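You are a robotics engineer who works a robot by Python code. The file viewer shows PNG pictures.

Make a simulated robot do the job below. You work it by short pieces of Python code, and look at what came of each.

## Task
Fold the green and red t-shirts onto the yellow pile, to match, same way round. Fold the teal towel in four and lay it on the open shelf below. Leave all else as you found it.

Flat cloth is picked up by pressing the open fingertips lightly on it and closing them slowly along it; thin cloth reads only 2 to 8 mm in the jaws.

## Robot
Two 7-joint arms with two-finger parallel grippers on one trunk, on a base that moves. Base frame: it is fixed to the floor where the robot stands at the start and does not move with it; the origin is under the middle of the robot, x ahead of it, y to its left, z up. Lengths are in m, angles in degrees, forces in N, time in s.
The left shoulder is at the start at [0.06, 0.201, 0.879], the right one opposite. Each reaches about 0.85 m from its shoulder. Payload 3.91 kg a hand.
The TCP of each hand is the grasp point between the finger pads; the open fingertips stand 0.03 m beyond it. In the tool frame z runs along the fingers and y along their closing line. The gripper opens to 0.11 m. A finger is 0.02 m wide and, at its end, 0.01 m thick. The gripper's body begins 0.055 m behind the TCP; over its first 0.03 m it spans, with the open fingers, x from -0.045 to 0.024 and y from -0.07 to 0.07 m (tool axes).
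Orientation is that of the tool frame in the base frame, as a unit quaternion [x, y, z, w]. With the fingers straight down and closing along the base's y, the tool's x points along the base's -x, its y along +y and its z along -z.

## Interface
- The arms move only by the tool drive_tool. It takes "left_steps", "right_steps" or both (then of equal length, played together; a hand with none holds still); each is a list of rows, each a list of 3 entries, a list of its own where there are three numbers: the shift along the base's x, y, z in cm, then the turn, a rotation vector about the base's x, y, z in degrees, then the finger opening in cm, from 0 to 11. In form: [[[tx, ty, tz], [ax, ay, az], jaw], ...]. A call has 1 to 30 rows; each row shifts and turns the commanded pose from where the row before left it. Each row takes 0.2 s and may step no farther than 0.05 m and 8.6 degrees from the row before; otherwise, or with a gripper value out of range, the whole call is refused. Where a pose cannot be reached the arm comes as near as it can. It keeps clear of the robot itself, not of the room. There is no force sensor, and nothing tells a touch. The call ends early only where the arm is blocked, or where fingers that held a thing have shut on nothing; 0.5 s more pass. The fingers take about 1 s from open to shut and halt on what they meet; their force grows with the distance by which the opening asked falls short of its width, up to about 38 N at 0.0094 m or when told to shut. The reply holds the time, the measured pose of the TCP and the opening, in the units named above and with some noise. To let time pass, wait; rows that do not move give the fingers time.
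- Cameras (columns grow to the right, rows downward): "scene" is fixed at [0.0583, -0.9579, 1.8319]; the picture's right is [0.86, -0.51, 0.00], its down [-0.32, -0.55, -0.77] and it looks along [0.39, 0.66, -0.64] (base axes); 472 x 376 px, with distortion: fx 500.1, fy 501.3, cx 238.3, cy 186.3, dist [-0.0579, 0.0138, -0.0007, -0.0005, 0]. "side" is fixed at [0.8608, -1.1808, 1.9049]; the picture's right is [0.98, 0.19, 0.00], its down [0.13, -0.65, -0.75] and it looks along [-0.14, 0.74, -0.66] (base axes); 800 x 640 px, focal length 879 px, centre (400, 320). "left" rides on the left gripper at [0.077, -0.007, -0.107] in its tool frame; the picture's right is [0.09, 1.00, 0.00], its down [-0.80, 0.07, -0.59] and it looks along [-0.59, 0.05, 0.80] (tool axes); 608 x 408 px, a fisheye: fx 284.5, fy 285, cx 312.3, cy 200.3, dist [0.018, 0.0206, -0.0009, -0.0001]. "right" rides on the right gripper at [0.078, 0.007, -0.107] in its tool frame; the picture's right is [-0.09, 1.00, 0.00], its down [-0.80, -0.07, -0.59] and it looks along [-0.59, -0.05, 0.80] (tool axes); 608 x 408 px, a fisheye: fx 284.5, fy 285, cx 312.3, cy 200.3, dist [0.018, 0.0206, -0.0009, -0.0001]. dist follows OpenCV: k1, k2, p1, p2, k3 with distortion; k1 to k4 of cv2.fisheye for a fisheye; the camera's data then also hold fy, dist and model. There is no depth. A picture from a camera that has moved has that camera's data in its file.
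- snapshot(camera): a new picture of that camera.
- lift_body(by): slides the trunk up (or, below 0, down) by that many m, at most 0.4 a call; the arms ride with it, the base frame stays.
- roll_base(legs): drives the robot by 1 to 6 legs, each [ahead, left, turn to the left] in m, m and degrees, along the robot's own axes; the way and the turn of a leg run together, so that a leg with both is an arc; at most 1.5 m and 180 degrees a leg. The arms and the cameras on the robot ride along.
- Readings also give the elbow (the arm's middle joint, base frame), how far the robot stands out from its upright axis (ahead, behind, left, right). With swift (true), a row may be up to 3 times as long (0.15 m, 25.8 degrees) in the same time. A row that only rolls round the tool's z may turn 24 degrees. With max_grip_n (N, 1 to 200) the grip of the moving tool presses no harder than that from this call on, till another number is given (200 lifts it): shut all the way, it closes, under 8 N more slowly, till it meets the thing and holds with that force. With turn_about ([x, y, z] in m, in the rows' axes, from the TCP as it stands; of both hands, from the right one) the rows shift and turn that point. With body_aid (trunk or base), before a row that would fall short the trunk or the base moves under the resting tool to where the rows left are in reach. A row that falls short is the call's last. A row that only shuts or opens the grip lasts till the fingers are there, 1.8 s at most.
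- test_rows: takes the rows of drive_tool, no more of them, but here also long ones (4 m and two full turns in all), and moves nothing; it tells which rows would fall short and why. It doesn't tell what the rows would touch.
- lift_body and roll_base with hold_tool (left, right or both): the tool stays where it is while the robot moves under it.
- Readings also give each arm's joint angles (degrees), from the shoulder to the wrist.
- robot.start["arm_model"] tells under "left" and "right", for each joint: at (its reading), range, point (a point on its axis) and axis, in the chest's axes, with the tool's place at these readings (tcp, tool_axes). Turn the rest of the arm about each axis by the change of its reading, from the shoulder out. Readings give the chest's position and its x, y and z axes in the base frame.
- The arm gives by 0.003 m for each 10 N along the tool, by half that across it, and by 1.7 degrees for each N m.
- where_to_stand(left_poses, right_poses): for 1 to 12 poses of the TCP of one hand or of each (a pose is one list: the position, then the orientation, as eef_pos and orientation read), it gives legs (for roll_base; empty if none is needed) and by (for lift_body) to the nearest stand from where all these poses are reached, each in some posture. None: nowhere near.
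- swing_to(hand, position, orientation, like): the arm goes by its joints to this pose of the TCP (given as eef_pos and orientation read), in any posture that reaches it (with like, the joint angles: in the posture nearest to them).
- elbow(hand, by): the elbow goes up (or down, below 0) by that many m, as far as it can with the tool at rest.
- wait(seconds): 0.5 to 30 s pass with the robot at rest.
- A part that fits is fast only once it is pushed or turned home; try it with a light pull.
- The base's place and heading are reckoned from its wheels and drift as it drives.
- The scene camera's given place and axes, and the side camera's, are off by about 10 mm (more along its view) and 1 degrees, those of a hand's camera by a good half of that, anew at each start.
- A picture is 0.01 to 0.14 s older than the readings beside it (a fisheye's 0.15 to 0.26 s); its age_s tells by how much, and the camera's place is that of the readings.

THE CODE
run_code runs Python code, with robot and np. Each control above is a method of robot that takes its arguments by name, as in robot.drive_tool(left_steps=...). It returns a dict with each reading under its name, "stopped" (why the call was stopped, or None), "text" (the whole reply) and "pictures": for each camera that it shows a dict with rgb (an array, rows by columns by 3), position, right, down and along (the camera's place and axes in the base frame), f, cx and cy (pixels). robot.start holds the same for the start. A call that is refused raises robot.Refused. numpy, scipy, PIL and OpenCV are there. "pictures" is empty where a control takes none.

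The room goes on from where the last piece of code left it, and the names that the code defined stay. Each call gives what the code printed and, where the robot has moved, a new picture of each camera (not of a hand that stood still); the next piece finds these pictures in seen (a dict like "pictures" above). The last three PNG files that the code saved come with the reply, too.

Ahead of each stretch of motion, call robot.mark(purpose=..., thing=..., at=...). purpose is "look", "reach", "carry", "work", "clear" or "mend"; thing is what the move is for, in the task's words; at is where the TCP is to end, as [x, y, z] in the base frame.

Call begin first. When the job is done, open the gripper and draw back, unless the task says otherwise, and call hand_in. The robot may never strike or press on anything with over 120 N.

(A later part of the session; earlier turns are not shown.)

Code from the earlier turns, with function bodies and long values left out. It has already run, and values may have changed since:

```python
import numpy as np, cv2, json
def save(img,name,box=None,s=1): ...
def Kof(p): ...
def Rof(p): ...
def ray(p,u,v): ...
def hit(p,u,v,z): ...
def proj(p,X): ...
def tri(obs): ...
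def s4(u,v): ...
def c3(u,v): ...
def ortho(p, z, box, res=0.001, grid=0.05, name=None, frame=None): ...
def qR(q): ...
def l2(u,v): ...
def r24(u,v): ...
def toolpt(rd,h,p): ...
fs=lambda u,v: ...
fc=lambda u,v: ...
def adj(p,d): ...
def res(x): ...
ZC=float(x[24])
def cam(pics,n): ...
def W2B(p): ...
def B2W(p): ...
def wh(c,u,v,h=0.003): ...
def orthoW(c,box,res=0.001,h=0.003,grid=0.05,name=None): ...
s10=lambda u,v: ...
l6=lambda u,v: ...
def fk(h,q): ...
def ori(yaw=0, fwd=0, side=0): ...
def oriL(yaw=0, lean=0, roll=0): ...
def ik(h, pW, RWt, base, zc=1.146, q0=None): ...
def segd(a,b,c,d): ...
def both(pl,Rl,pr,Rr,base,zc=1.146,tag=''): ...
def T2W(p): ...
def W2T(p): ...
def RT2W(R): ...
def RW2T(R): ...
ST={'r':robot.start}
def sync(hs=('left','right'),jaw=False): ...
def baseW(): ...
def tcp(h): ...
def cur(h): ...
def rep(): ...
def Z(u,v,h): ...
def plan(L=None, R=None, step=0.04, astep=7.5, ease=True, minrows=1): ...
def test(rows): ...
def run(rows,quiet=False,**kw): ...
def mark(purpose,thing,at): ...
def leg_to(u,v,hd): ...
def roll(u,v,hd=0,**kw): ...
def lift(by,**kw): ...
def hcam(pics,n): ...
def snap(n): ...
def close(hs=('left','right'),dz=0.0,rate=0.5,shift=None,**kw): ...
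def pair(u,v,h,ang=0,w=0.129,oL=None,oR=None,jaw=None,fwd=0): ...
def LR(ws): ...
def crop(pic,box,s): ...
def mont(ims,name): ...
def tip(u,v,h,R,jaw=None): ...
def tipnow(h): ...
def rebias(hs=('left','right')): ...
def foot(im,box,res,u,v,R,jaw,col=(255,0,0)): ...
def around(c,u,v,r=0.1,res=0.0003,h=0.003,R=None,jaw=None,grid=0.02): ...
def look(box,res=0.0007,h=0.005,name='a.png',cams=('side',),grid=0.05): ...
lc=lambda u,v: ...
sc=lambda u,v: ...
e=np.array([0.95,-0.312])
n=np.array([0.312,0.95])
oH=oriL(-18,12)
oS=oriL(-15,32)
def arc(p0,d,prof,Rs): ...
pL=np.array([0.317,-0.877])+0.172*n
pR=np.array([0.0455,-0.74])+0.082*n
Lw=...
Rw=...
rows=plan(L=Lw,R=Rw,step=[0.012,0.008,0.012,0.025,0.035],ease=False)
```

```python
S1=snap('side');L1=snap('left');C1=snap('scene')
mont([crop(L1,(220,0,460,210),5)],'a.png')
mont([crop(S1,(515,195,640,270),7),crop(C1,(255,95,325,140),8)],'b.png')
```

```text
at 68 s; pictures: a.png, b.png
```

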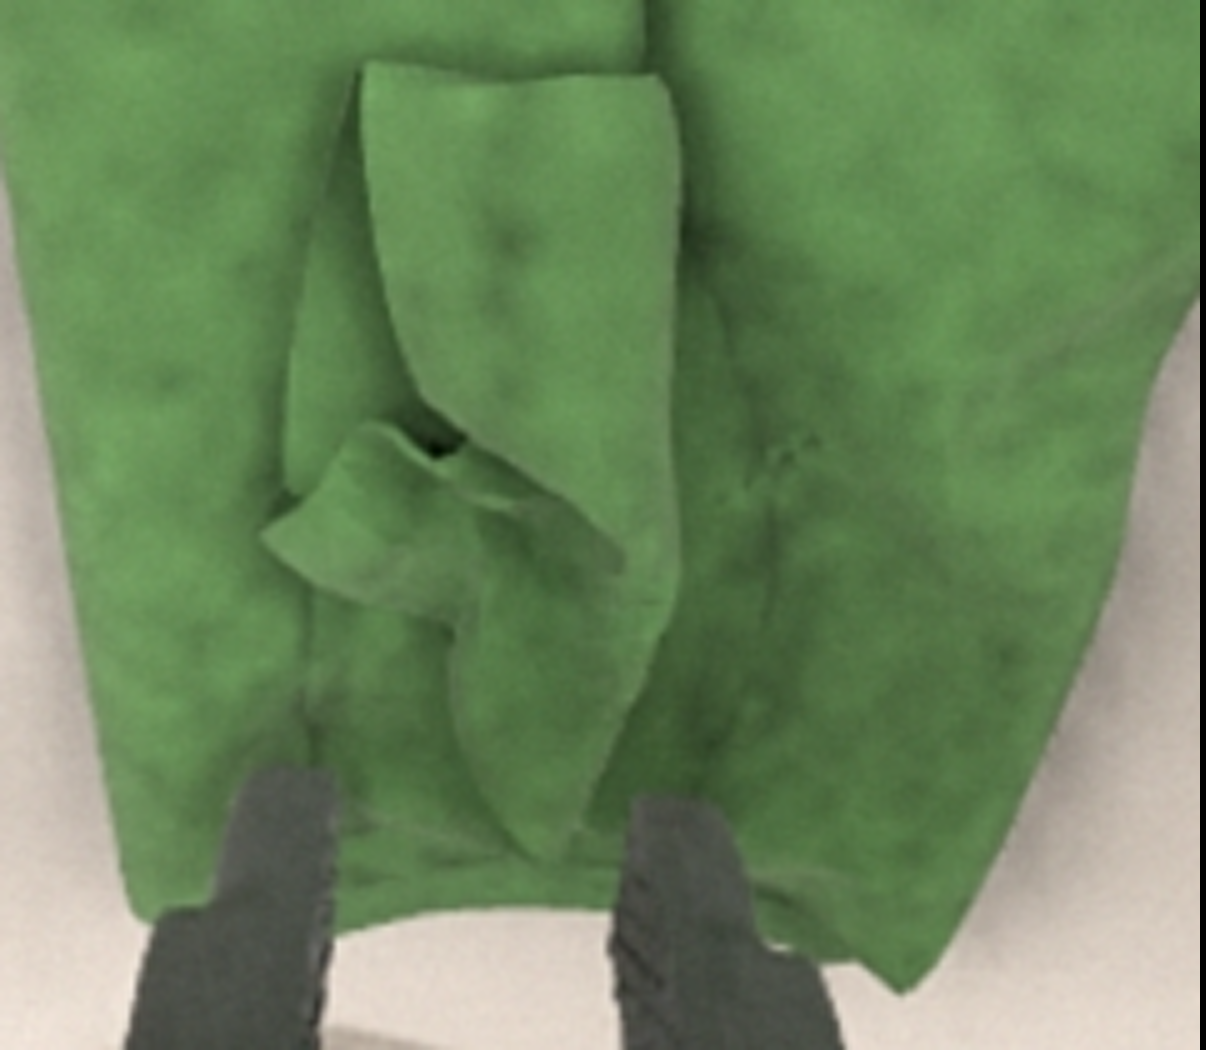

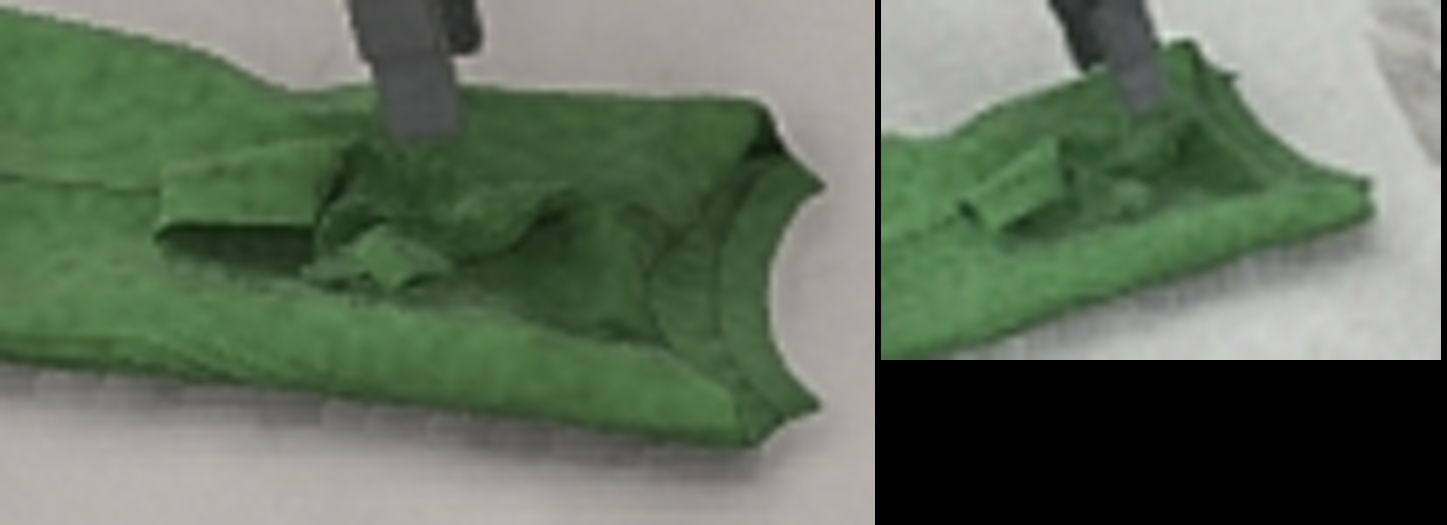

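```python
lc=lambda u,v:(220+u/5,v/5); sc=lambda u,v:(515+u/7,195+v/7)
for nm,a,b_ in [('free corner',(367,65),(158,235)),('tip',(262,537),(390,290)),('fold corner',(660,75),(165,172)),('lip',(425,398),(315,218)),('top end',(545,862),(570,190)),('lower lip',(287,490),(310,275)),('R shoulder',(135,915),(750,442)),('L shoulder',(903,995),(760,103))]:
    X,e_=tri([(L1,*lc(*a)),(S1,*sc(*b_))]); print(nm,B2W(X)-[0,0,ZC],e_)
```

```text
free corner [ 0.295 -0.73   0.022] [0.0005, 0.0005]
tip [ 0.353 -0.76   0.022] [0.0009, 0.0009]
fold corner [ 0.301 -0.701  0.023] [0.0005, 0.0005]
lip [ 0.335 -0.733  0.027] [0.0023, 0.0023]
top end [ 0.407 -0.734  0.036] [0.0005, 0.0005]
lower lip [ 0.337 -0.753  0.026] [0.0047, 0.0047]
R shoulder [ 0.439 -0.818  0.011] [0.0006, 0.0006]
L shoulder [ 0.474 -0.677  0.023] [0.0007, 0.0007]
at 68 s; pictures: none, as the robot has not moved
```

```python
R1=snap('right')
print('hem corners',wh(R1,175,76,0.006),wh(R1,420,58,0.006))
oW=oriL(-18,20)
rows=plan(L=[tip(0.335,-0.778,0.05,oW,0),tip(0.335,-0.776,0.0215,oW,0),tip(0.352,-0.722,0.0205,oW,0),tip(0.37,-0.668,0.0205,oW,0),tip(0.36,-0.645,0.06,oriL(-10,18),1.5),tip(0.27,-0.58,0.09,oriL(20,10),3.2)],
          step=[0.03,0.014,0.016,0.016,0.03,0.04])
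test(rows)
mark('work','green t-shirt',Z(0.37,-0.668,0.05))
```

```text
hem corners [ 0.034 -0.693  0.915] [ 0.095 -0.53   0.915]
18 rows: left hand would fall short: row 2 (row 2: the arm would meet the other arm; short by 0.03 m and 0.0 degrees; another posture of the arm reaches the last pose; with body_aid the robot looks for a place from which the rows are in reach)
at 68 s; pictures: scene, side
```

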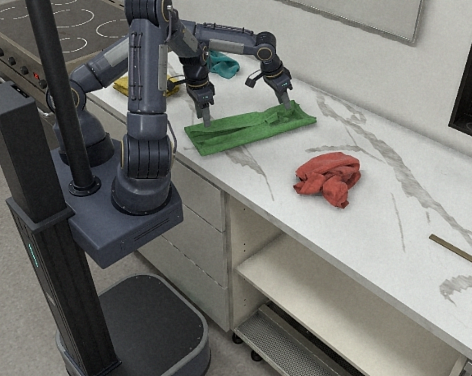

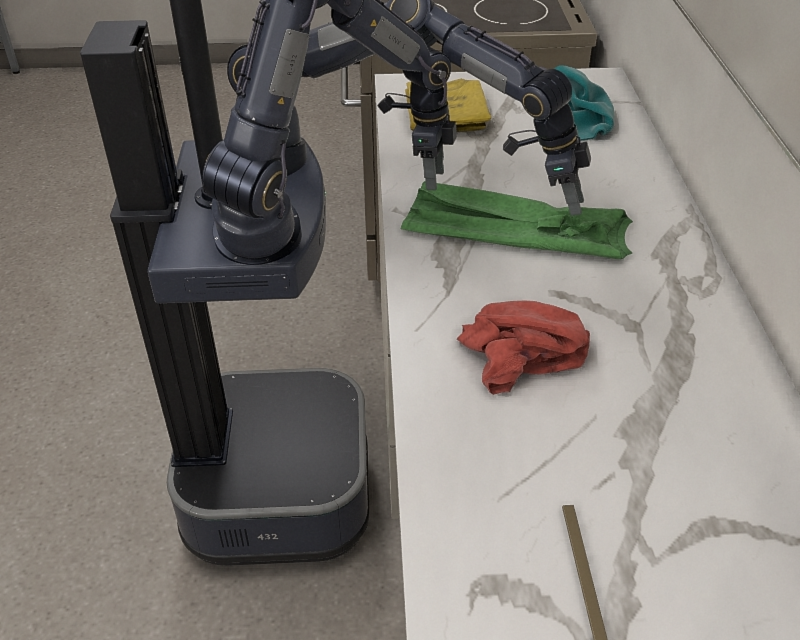

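```python
pRh=np.array([0.034,-0.693])+0.022*n+0.022*e; pLh=np.array([0.095,-0.53])-0.022*n+0.022*e
oRh=oriL(70,28); oLh=oriL(70,0)
Lw=[tip(0.35,-0.75,0.068,oW,1.5),tip(0.335,-0.778,0.05,oW,0),tip(0.335,-0.776,0.0215,oW,0),tip(0.352,-0.722,0.0205,oW,0),tip(0.37,-0.668,0.0205,oW,0),tip(0.36,-0.645,0.06,oriL(-10,18),1.5),tip(0.27,-0.58,0.09,oriL(20,10),3.2)]
Rw=[tip(0.075,-0.68,0.07,oriL(-8,12),4),tip(0.065,-0.695,0.065,oriL(4,16),3.2),tip(0.062,-0.69,0.06,oriL(20,19)),tip(0.062,-0.685,0.055,oriL(42,23)),tip(0.062,-0.68,0.05,oriL(62,27)),tip(*pRh,0.04,oRh),tip(*pRh,0.02,oRh)]
rows=plan(L=Lw,R=Rw,step=[0.035,0.03,0.014,0.016,0.016,0.03,0.04])
t=test(rows)
if 'every row' in t:
    run(rows)
    look((-0.03,0.55,-0.9,-0.45),cams=('side','left'),h=0.012)
```

```text
20 rows: every row is in reach
t 72.4 stopped None base [-0.297 -0.614 -0.2  ] chest z 1.1189 out [0.6, 0.29, 0.3, 0.4]
  left W [0.2643, -0.5819, 0.1195] err mm [-0.8 -0.1 -0.1] deg 0.1 jaw 32.8 mm q [-12.  50.  21.  77. -47.  66.  68.] elb [ 0.02  -0.388  1.34 ]
  right W [0.0566, -0.6928, 0.0462] err mm [-0.4 -0.6 -0.3] deg 0.2 jaw 32.6 mm q [  9.  29.  19. 133. -23.  10. -42.] elb [-0.075 -0.94   1.389]
at 73 s; pictures: scene, right, left, side, a.png
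```

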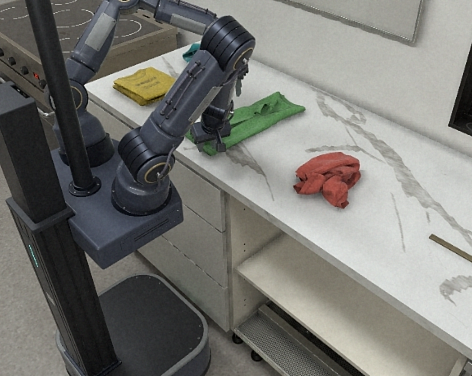

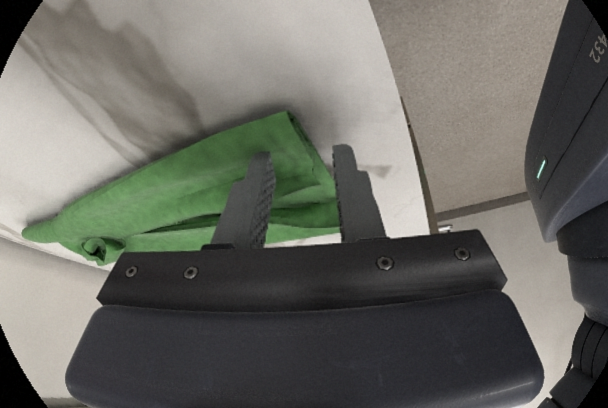

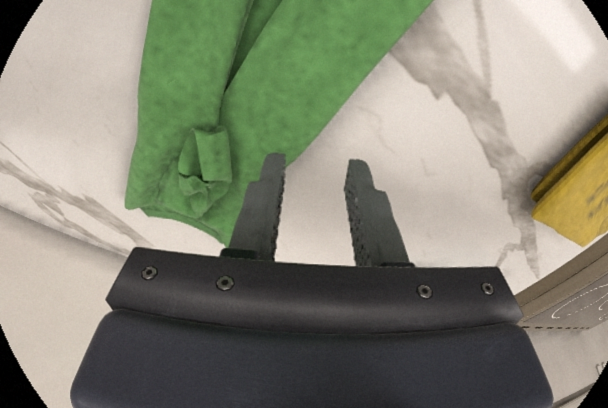

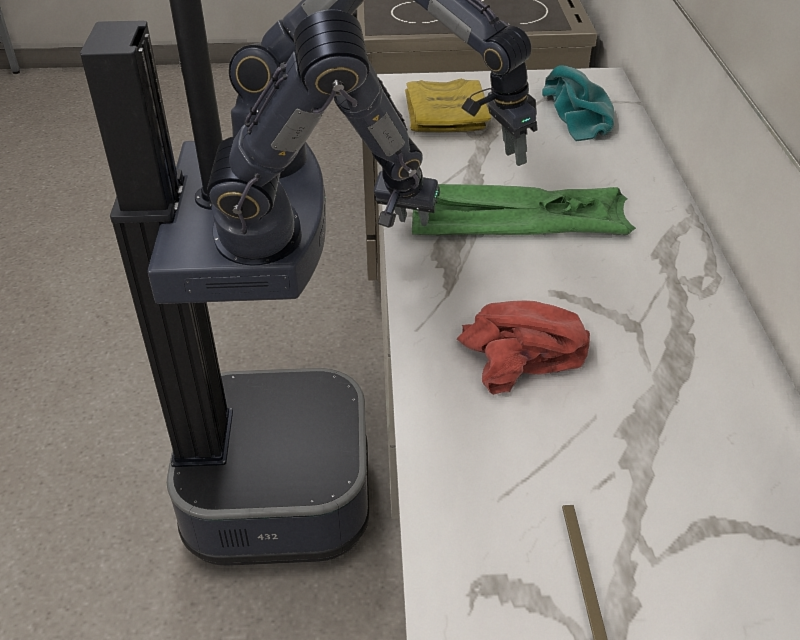

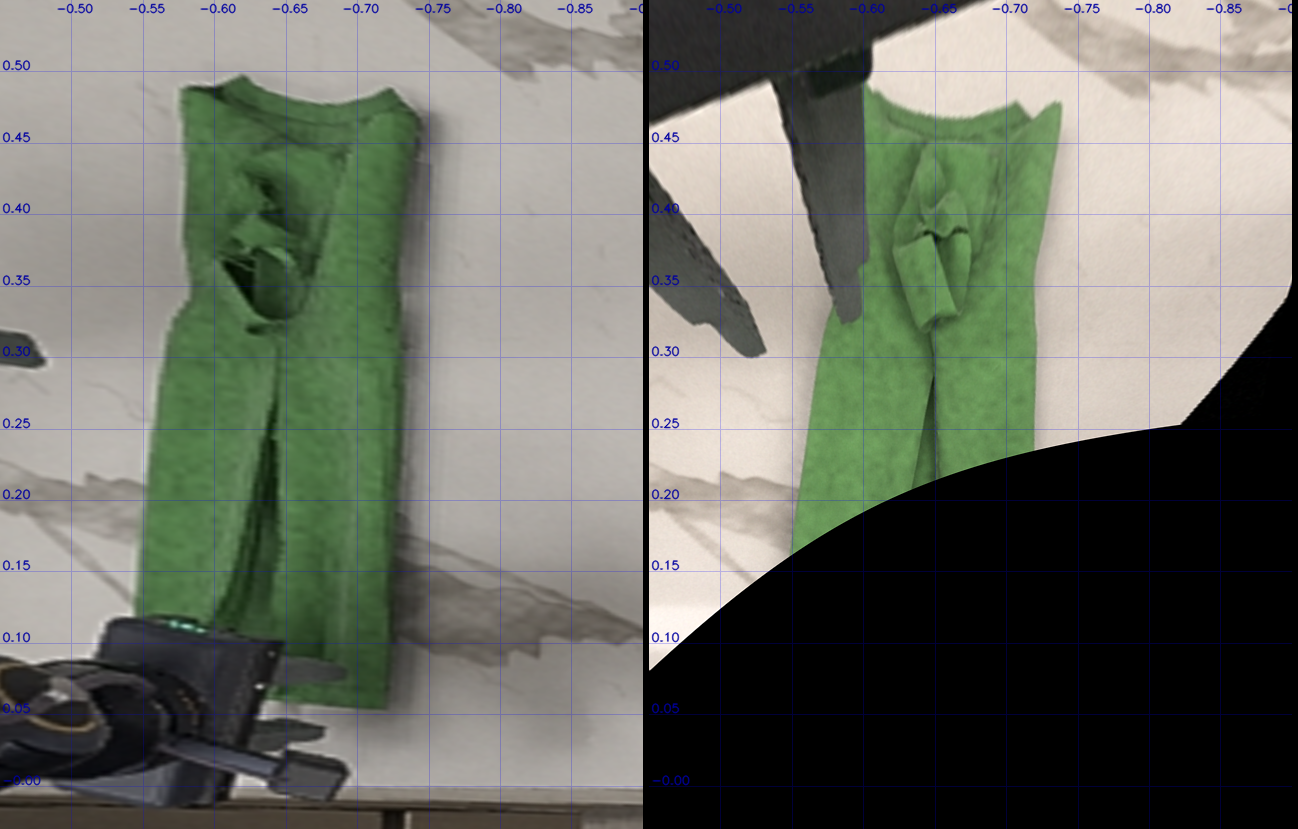

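```python
S1=snap('side');L1=snap('left');C1=snap('scene');R1=snap('right')
mont([crop(L1,(115,80,300,255),6)],'a.png')
mont([crop(S1,(515,175,645,245),7),crop(C1,(245,85,315,130),8)],'b.png')
mont([crop(R1,(10,190,190,280),7)],'c.png')
```

```text
at 73 s; pictures: a.png, b.png, c.png
```

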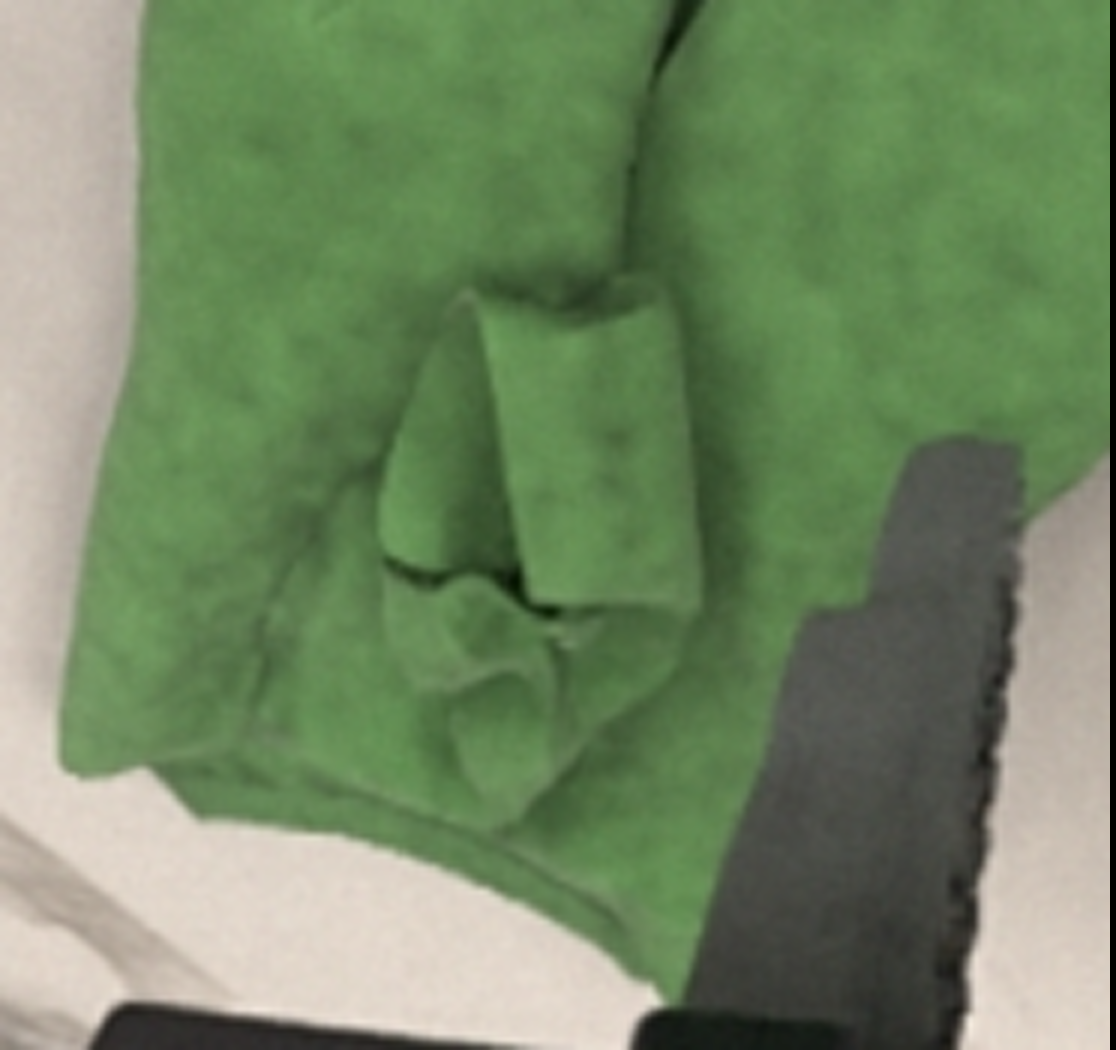

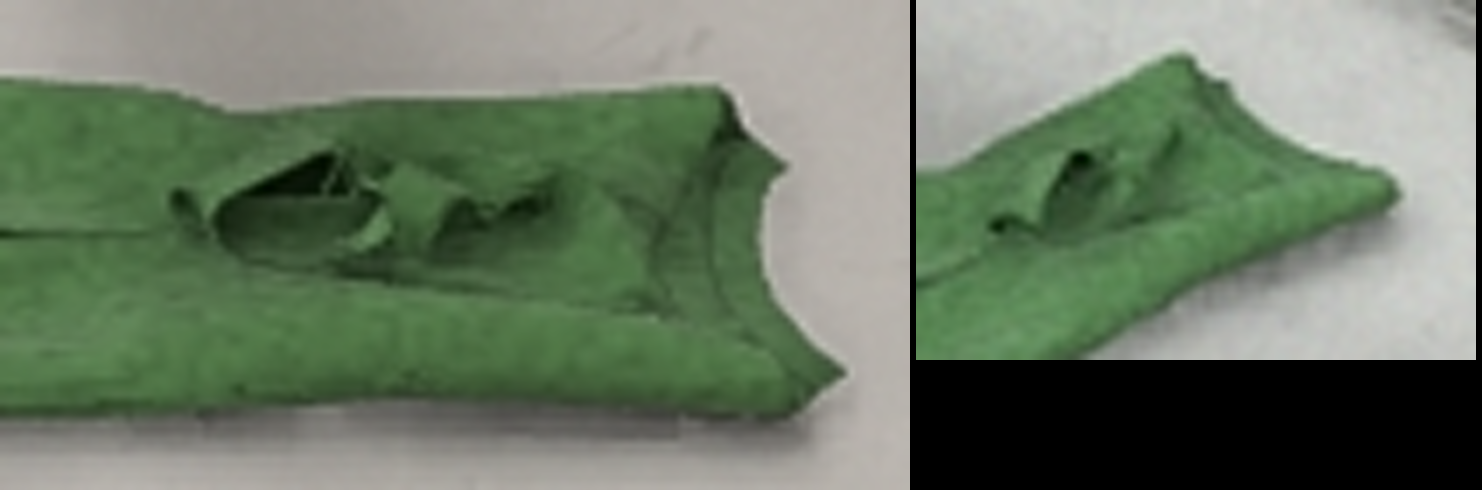

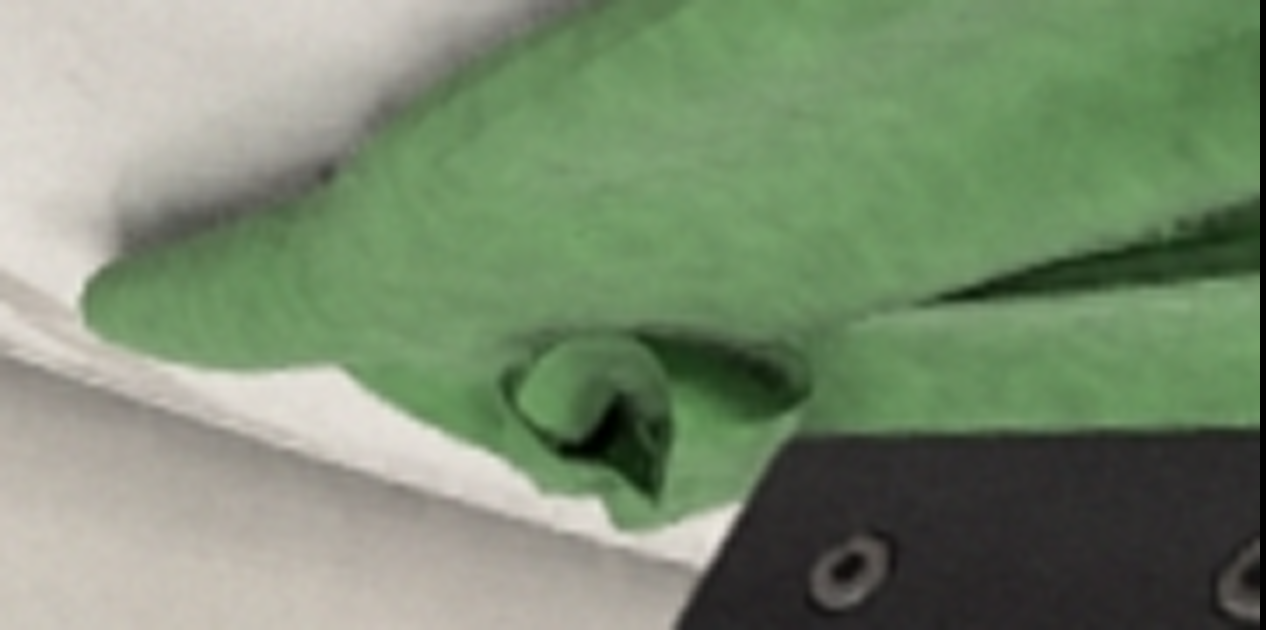

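```python
lc=lambda u,v:(115+u/6,80+v/6); sc=lambda u,v:(515+u/7,175+v/7); rc=lambda u,v:(10+u/7,190+v/7)
for nm,o in [('upper lip',[(L1,*lc(532,598)),(S1,*sc(335,150)),(R1,*rc(657,500))]),('tip',[(L1,*lc(420,692)),(S1,*sc(428,248))]),('lower lip',[(L1,*lc(383,555)),(S1,*sc(350,248))]),('underarm',[(L1,*lc(470,293)),(S1,*sc(213,235))]),
   ('apex',[(L1,*lc(700,605)),(S1,*sc(340,148))]),('Rsh',[(L1,*lc(70,772)),(S1,*sc(795,410)),(R1,*rc(83,305))]),('neckR',[(L1,*lc(198,820)),(S1,*sc(848,373))])]:
    X,e_=tri(o); print(nm,B2W(X)-[0,0,ZC],e_)
mont([orthoW(L1,(0.28,0.5,-0.76,-0.56),0.0003,0.03,0.02),orthoW(S1,(0.28,0.5,-0.76,-0.56),0.0003,0.03,0.02)],'a.png')
```

```text
upper lip [ 0.359 -0.642  0.036] [0.0013, 0.0006, 0.0016]
tip [ 0.39  -0.662  0.023] [0.0094, 0.0094]
lower lip [ 0.364 -0.67   0.026] [0.006, 0.006]
underarm [ 0.322 -0.664  0.023] [0.0, 0.0]
apex [ 0.366 -0.62   0.021] [0.0005, 0.0005]
Rsh [ 0.474 -0.734  0.012] [0.003, 0.0044, 0.0028]
neckR [ 0.495 -0.711  0.002] [0.0003, 0.0003]
at 73 s; pictures: a.png
```

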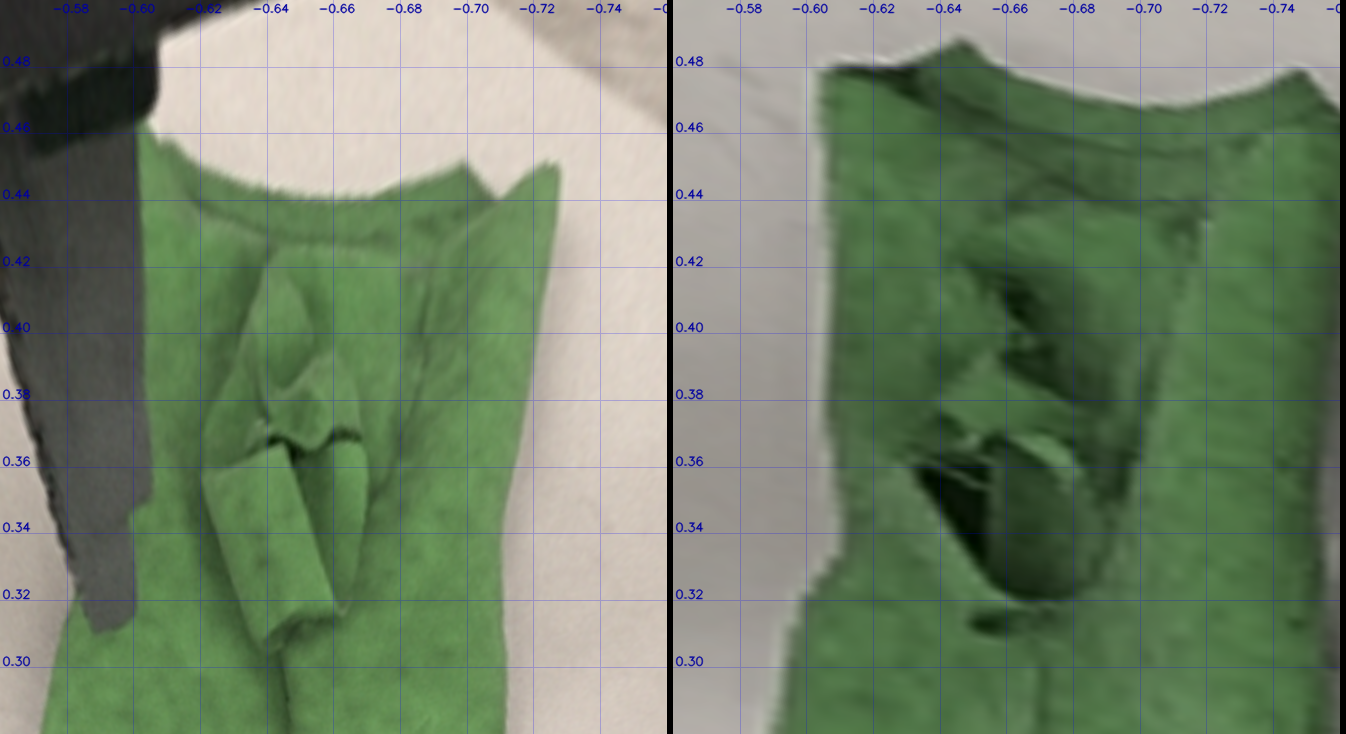

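```python
oW=oriL(-4,18)
rows=plan(L=[tip(0.36,-0.655,0.065,oW,5.0),tip(0.378,-0.664,0.04,oW,5.0),tip(0.378,-0.664,0.019,oW,5.0)],step=[0.04,0.025,0.014])
t=test(rows)
mark('mend','green t-shirt',Z(0.378,-0.664,0.048))
run(rows)
close(('left',),shift={'left':[0,0.019,0]},rate=0.6)
ims=[crop(snap('left'),(160,0,460,270),2.5)]
if ST['r']['left_gripper_width']>0.001:
    rows=plan(L=[tip(0.378,-0.655,0.05,oW),tip(0.376,-0.69,0.09,oW)],step=0.025)
    test(rows); run(rows)
    ims.append(crop(snap('left'),(160,0,460,270),2.5))
mont(ims,'a.png'); mont([crop(snap('side'),(500,130,660,260),6)],'b.png')
```

```text
8 rows: every row is in reach
t 75.0 stopped None base [-0.297 -0.614 -0.2  ] chest z 1.1184 out [0.69, 0.29, 0.29, 0.4]
  left W [0.3681, -0.6634, 0.0479] err mm [-0.6 -0.1  0.3] deg 0.2 jaw 49.0 mm q [-15.  73.  23.  49. -55.  60.  42.] elb [ 0.078 -0.458  1.239]
  right W [0.0566, -0.6931, 0.0462] err mm [-0.4 -0.9 -0.3] deg 0.2 jaw 32.6 mm q [  9.  29.  19. 133. -23.  10. -42.] elb [-0.075 -0.94   1.388]
t 77.1 stopped None base [-0.297 -0.614 -0.2  ] chest z 1.1184 out [0.69, 0.29, 0.29, 0.4]
  left W [0.3679, -0.6439, 0.0481] err mm [-0.8  0.4  0.5] deg 0.3 jaw 3.2 mm q [-13.  71.  23.  52. -55.  59.  42.] elb [ 0.077 -0.444  1.246]
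  right W [0.0566, -0.693, 0.0462] err mm [-0.3 -0.8 -0.3] deg 0.2 jaw 32.6 mm q [  9.  29.  19. 133. -23.  10. -42.] elb [-0.075 -0.94   1.388]
5 rows: every row is in reach
t 78.5 stopped None base [-0.297 -0.614 -0.2  ] chest z 1.1184 out [0.69, 0.29, 0.29, 0.4]
  left W [0.3654, -0.6903, 0.119] err mm [-1.3 -0.9  0.4] deg 0.3 jaw 3.2 mm q [-21.  71.  24.  41. -51.  69.  39.] elb [ 0.065 -0.482  1.259]
  right W [0.0567, -0.6932, 0.0461] err mm [-0.3 -1.  -0.4] deg 0.2 jaw 32.6 mm q [  9.  29.  19. 133. -23.  10. -42.] elb [-0.075 -0.94   1.388]
at 79 s; pictures: scene, left, side, a.png, b.png
```

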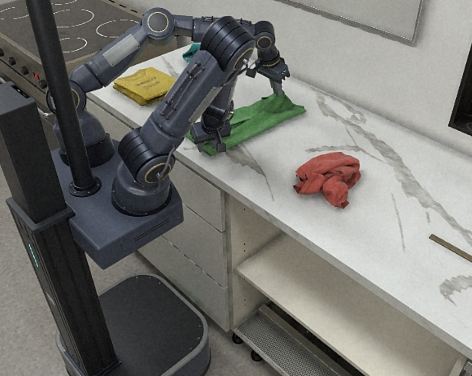

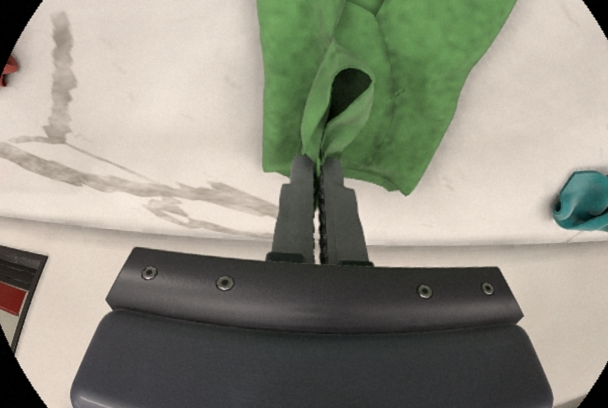

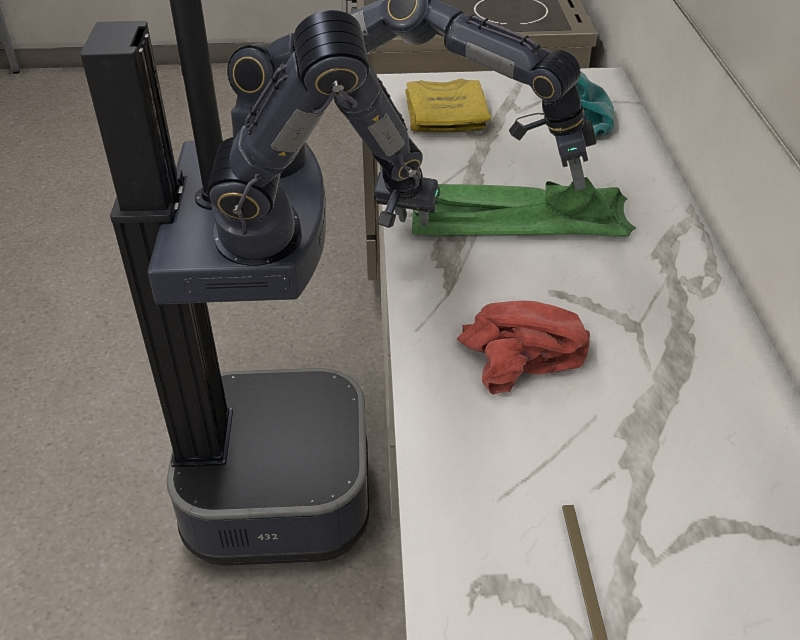

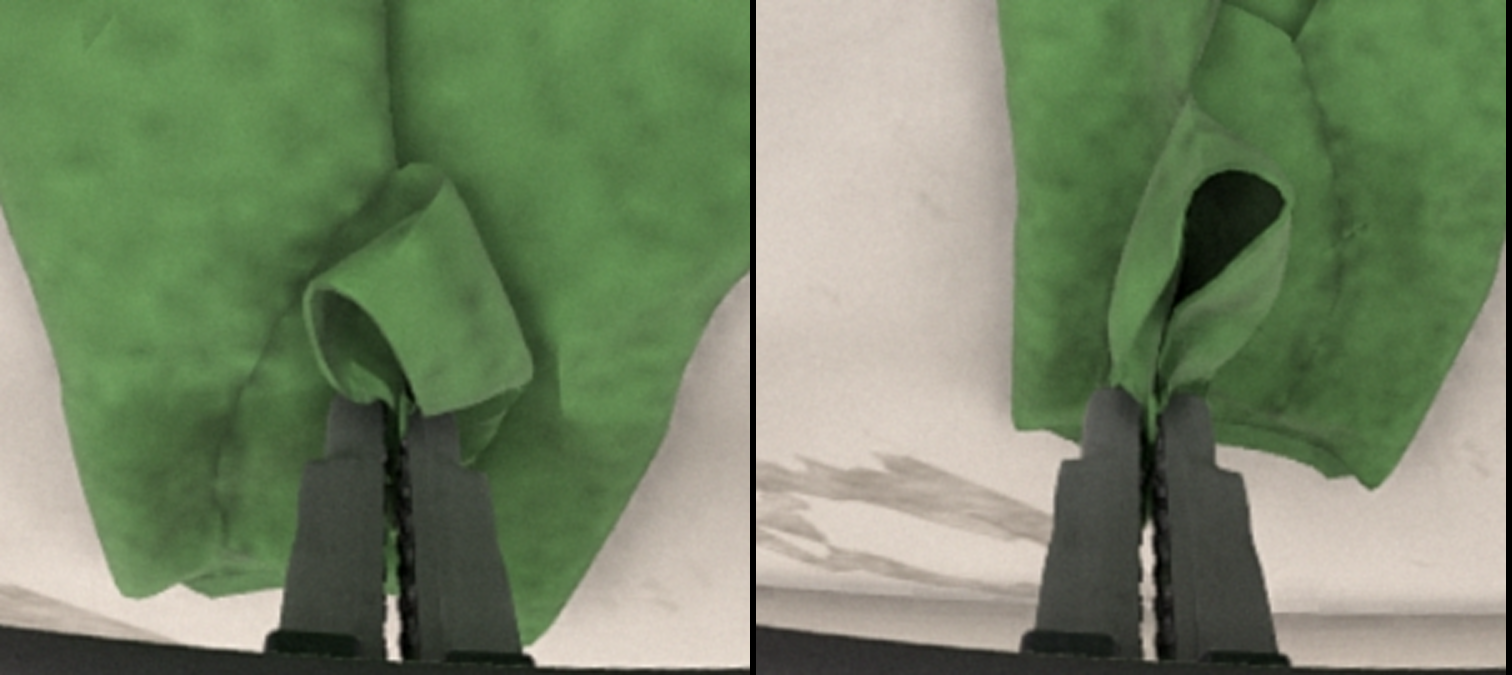

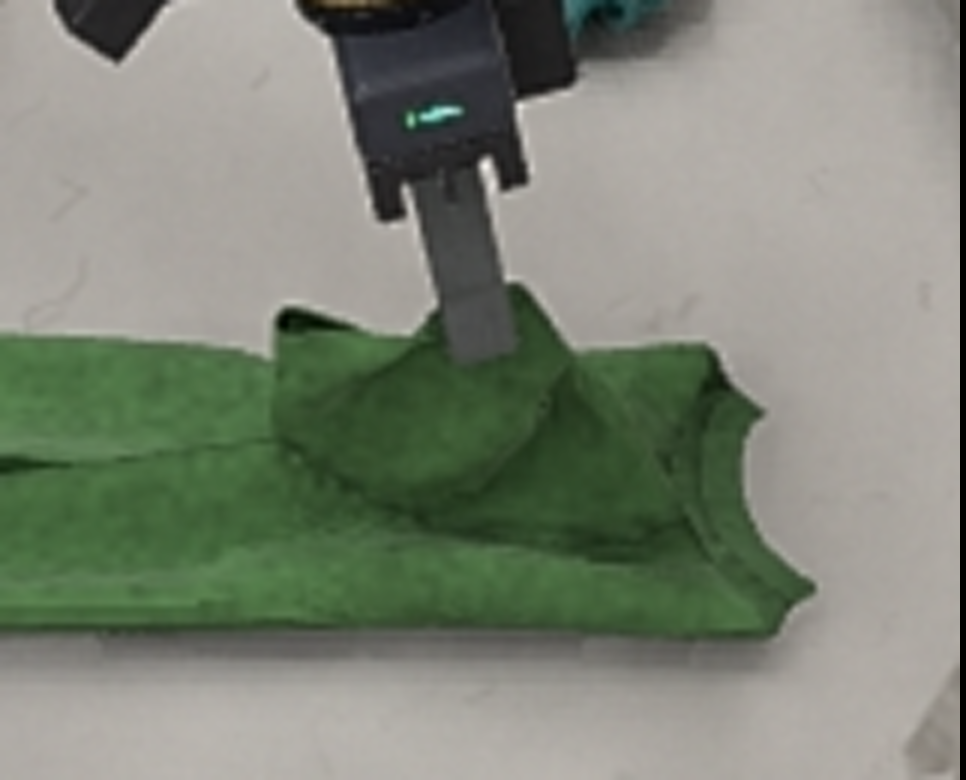

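```python
rows=plan(L=[tip(0.373,-0.735,0.122,oW),tip(0.37,-0.785,0.13,oriL(-4,22))],step=0.025)
test(rows); mark('mend','green t-shirt',Z(0.37,-0.785,0.16)); run(rows)
look((0.15,0.55,-0.87,-0.5),0.0005,cams=('side','left'),h=0.008,grid=0.02)
```

```text
6 rows: every row is in reach
t 80.5 stopped None base [-0.297 -0.614 -0.2  ] chest z 1.1184 out [0.68, 0.29, 0.3, 0.4]
  left W [0.3582, -0.7852, 0.1578] err mm [-0.6 -0.9 -0.1] deg 0.3 jaw 3.2 mm q [-35.  84.  22.  12. -51.  80.  36.] elb [ 0.039 -0.583  1.216]
  right W [0.0566, -0.6933, 0.0461] err mm [-0.3 -1.1 -0.4] deg 0.2 jaw 32.6 mm q [  9.  29.  19. 133. -23.  10. -42.] elb [-0.075 -0.94   1.388]
at 81 s; pictures: scene, left, side, a.png
```

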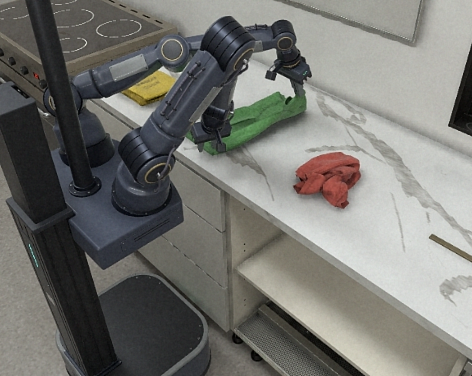

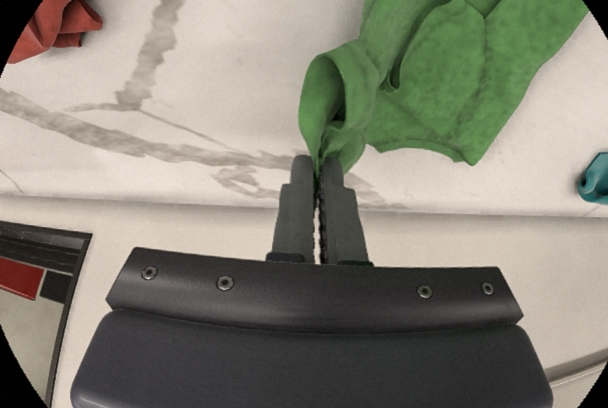

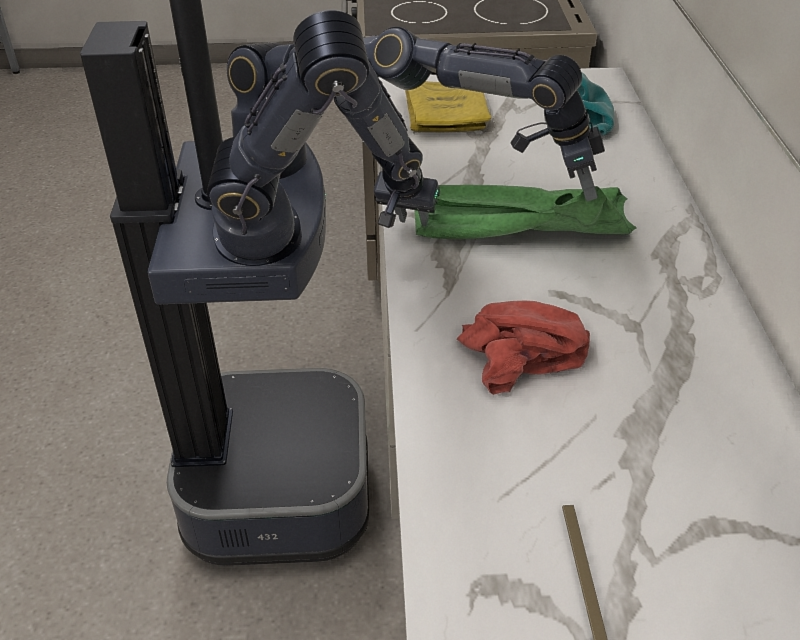

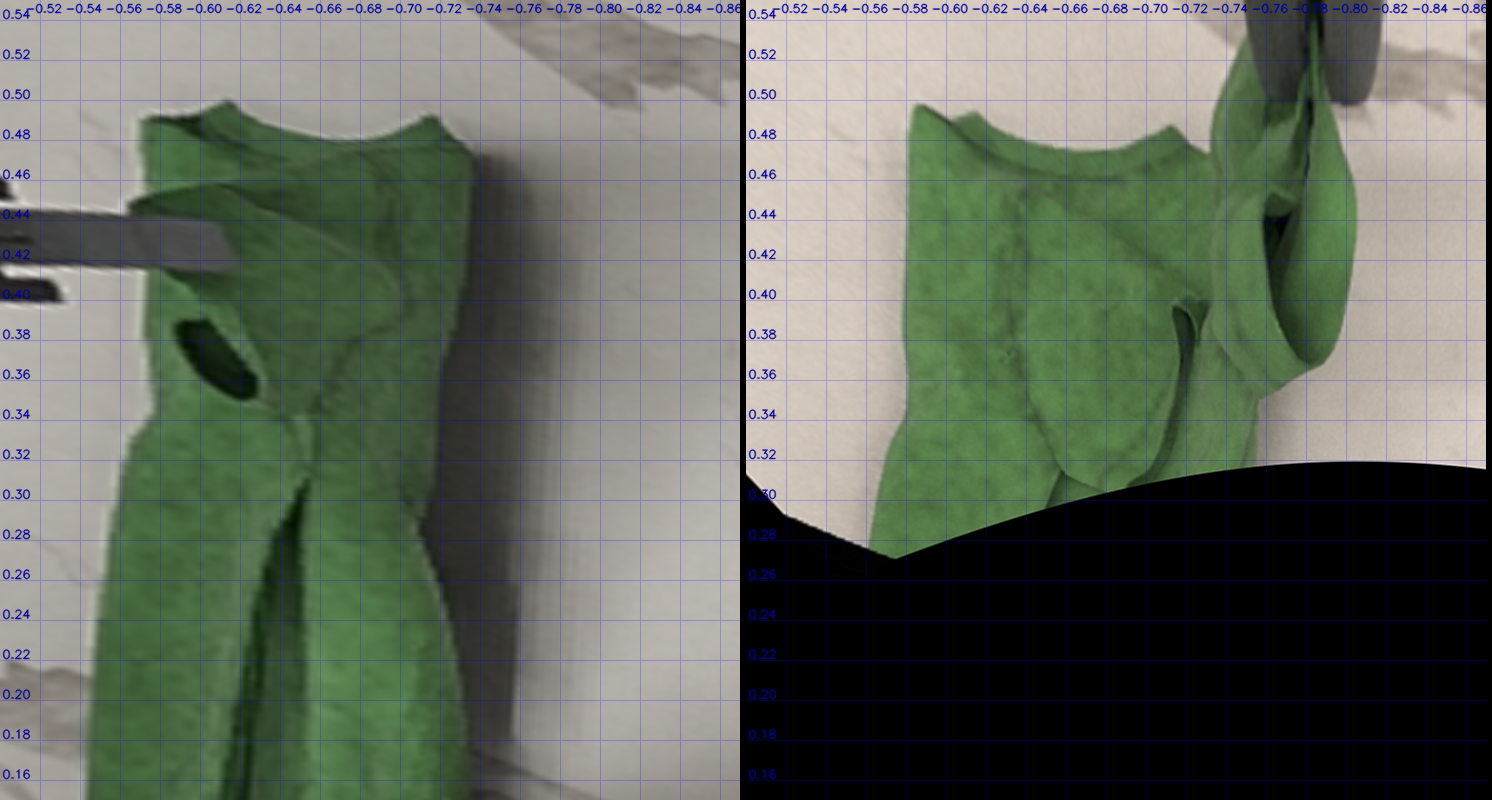

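```python
rows=plan(L=[tip(0.372,-0.785,0.102,oriL(-4,22)),tip(0.376,-0.74,0.088,oriL(-4,20,-4)),tip(0.381,-0.68,0.06,oriL(-4,18,-12)),tip(0.385,-0.632,0.03,oriL(-4,18,-20))],step=0.022)
test(rows); mark('mend','green t-shirt',Z(0.385,-0.632,0.06)); run(rows)
look((0.0,0.55,-0.82,-0.48),0.0006,cams=('side','left'),h=0.012,grid=0.02)
```

```text
11 rows: every row is in reach
t 83.3 stopped None base [-0.297 -0.614 -0.2  ] chest z 1.1183 out [0.7, 0.29, 0.33, 0.4]
  left W [0.3757, -0.6213, 0.0566] err mm [-1.3 -0.2 -0.3] deg 0.3 jaw 3.2 mm q [  1.  68.  34.  57. -44.  49.  26.] elb [ 0.08  -0.364  1.233]
  right W [0.0566, -0.6927, 0.0462] err mm [-0.4 -0.5 -0.3] deg 0.2 jaw 32.6 mm q [  9.  29.  19. 133. -23.  10. -42.] elb [-0.075 -0.94   1.388]
at 83 s; pictures: scene, left, side, a.png
```

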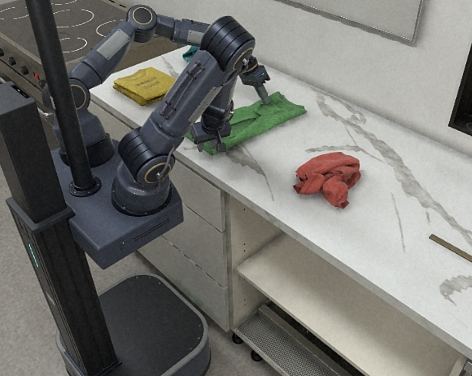

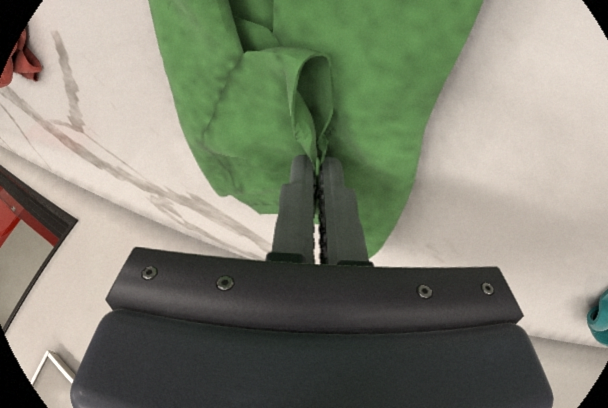

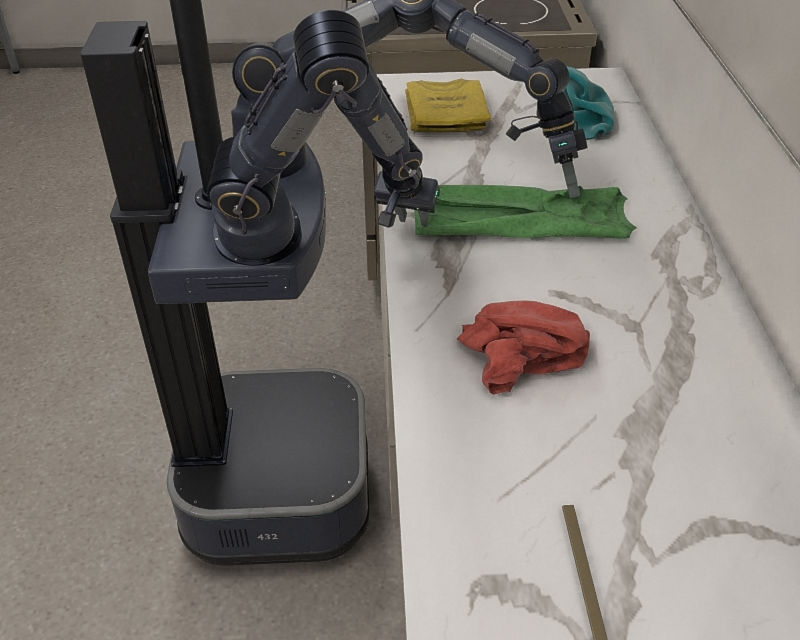

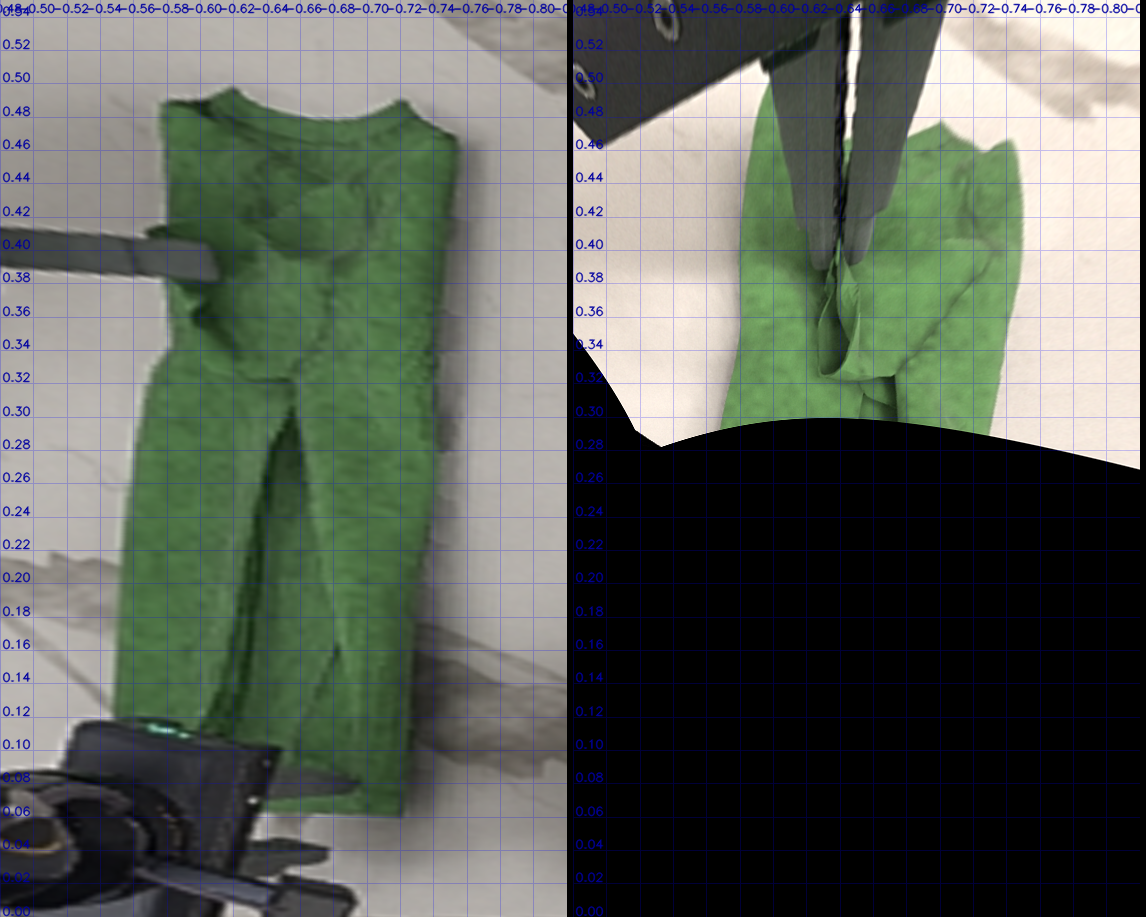

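```python
rows=plan(L=[tip(0.385,-0.625,0.027,oriL(-4,18,-24),0),tip(0.385,-0.617,0.029,oriL(-4,18,-24),2.0),tip(0.385,-0.600,0.035,oriL(-4,18,-22),4.0),tip(0.38,-0.575,0.06,oriL(0,16,-14),4.0),tip(0.25,-0.55,0.10,oriL(35,8,0),3.2)],step=[0.01,0.008,0.014,0.03,0.045],ease=False)
test(rows); mark('clear','green t-shirt',Z(0.25,-0.55,0.13)); run(rows)
look((0.0,0.55,-0.82,-0.48),0.0006,cams=('side','left','right'),h=0.01,grid=0.02)
```

```text
11 rows: every row is in reach
t 86.4 stopped None base [-0.297 -0.614 -0.2  ] chest z 1.1195 out [0.59, 0.29, 0.32, 0.4]
  left W [0.2454, -0.5521, 0.13] err mm [-1.2  0.3  0.3] deg 0.4 jaw 31.7 mm q [-10.  46.  20.  81. -44.  67.  81.] elb [ 0.005 -0.37   1.355]
  right W [0.0567, -0.6928, 0.0461] err mm [-0.3 -0.6 -0.4] deg 0.2 jaw 32.6 mm q [  9.  29.  19. 133. -23.  10. -42.] elb [-0.074 -0.94   1.389]
at 86 s; pictures: scene, left, side, a.png
```

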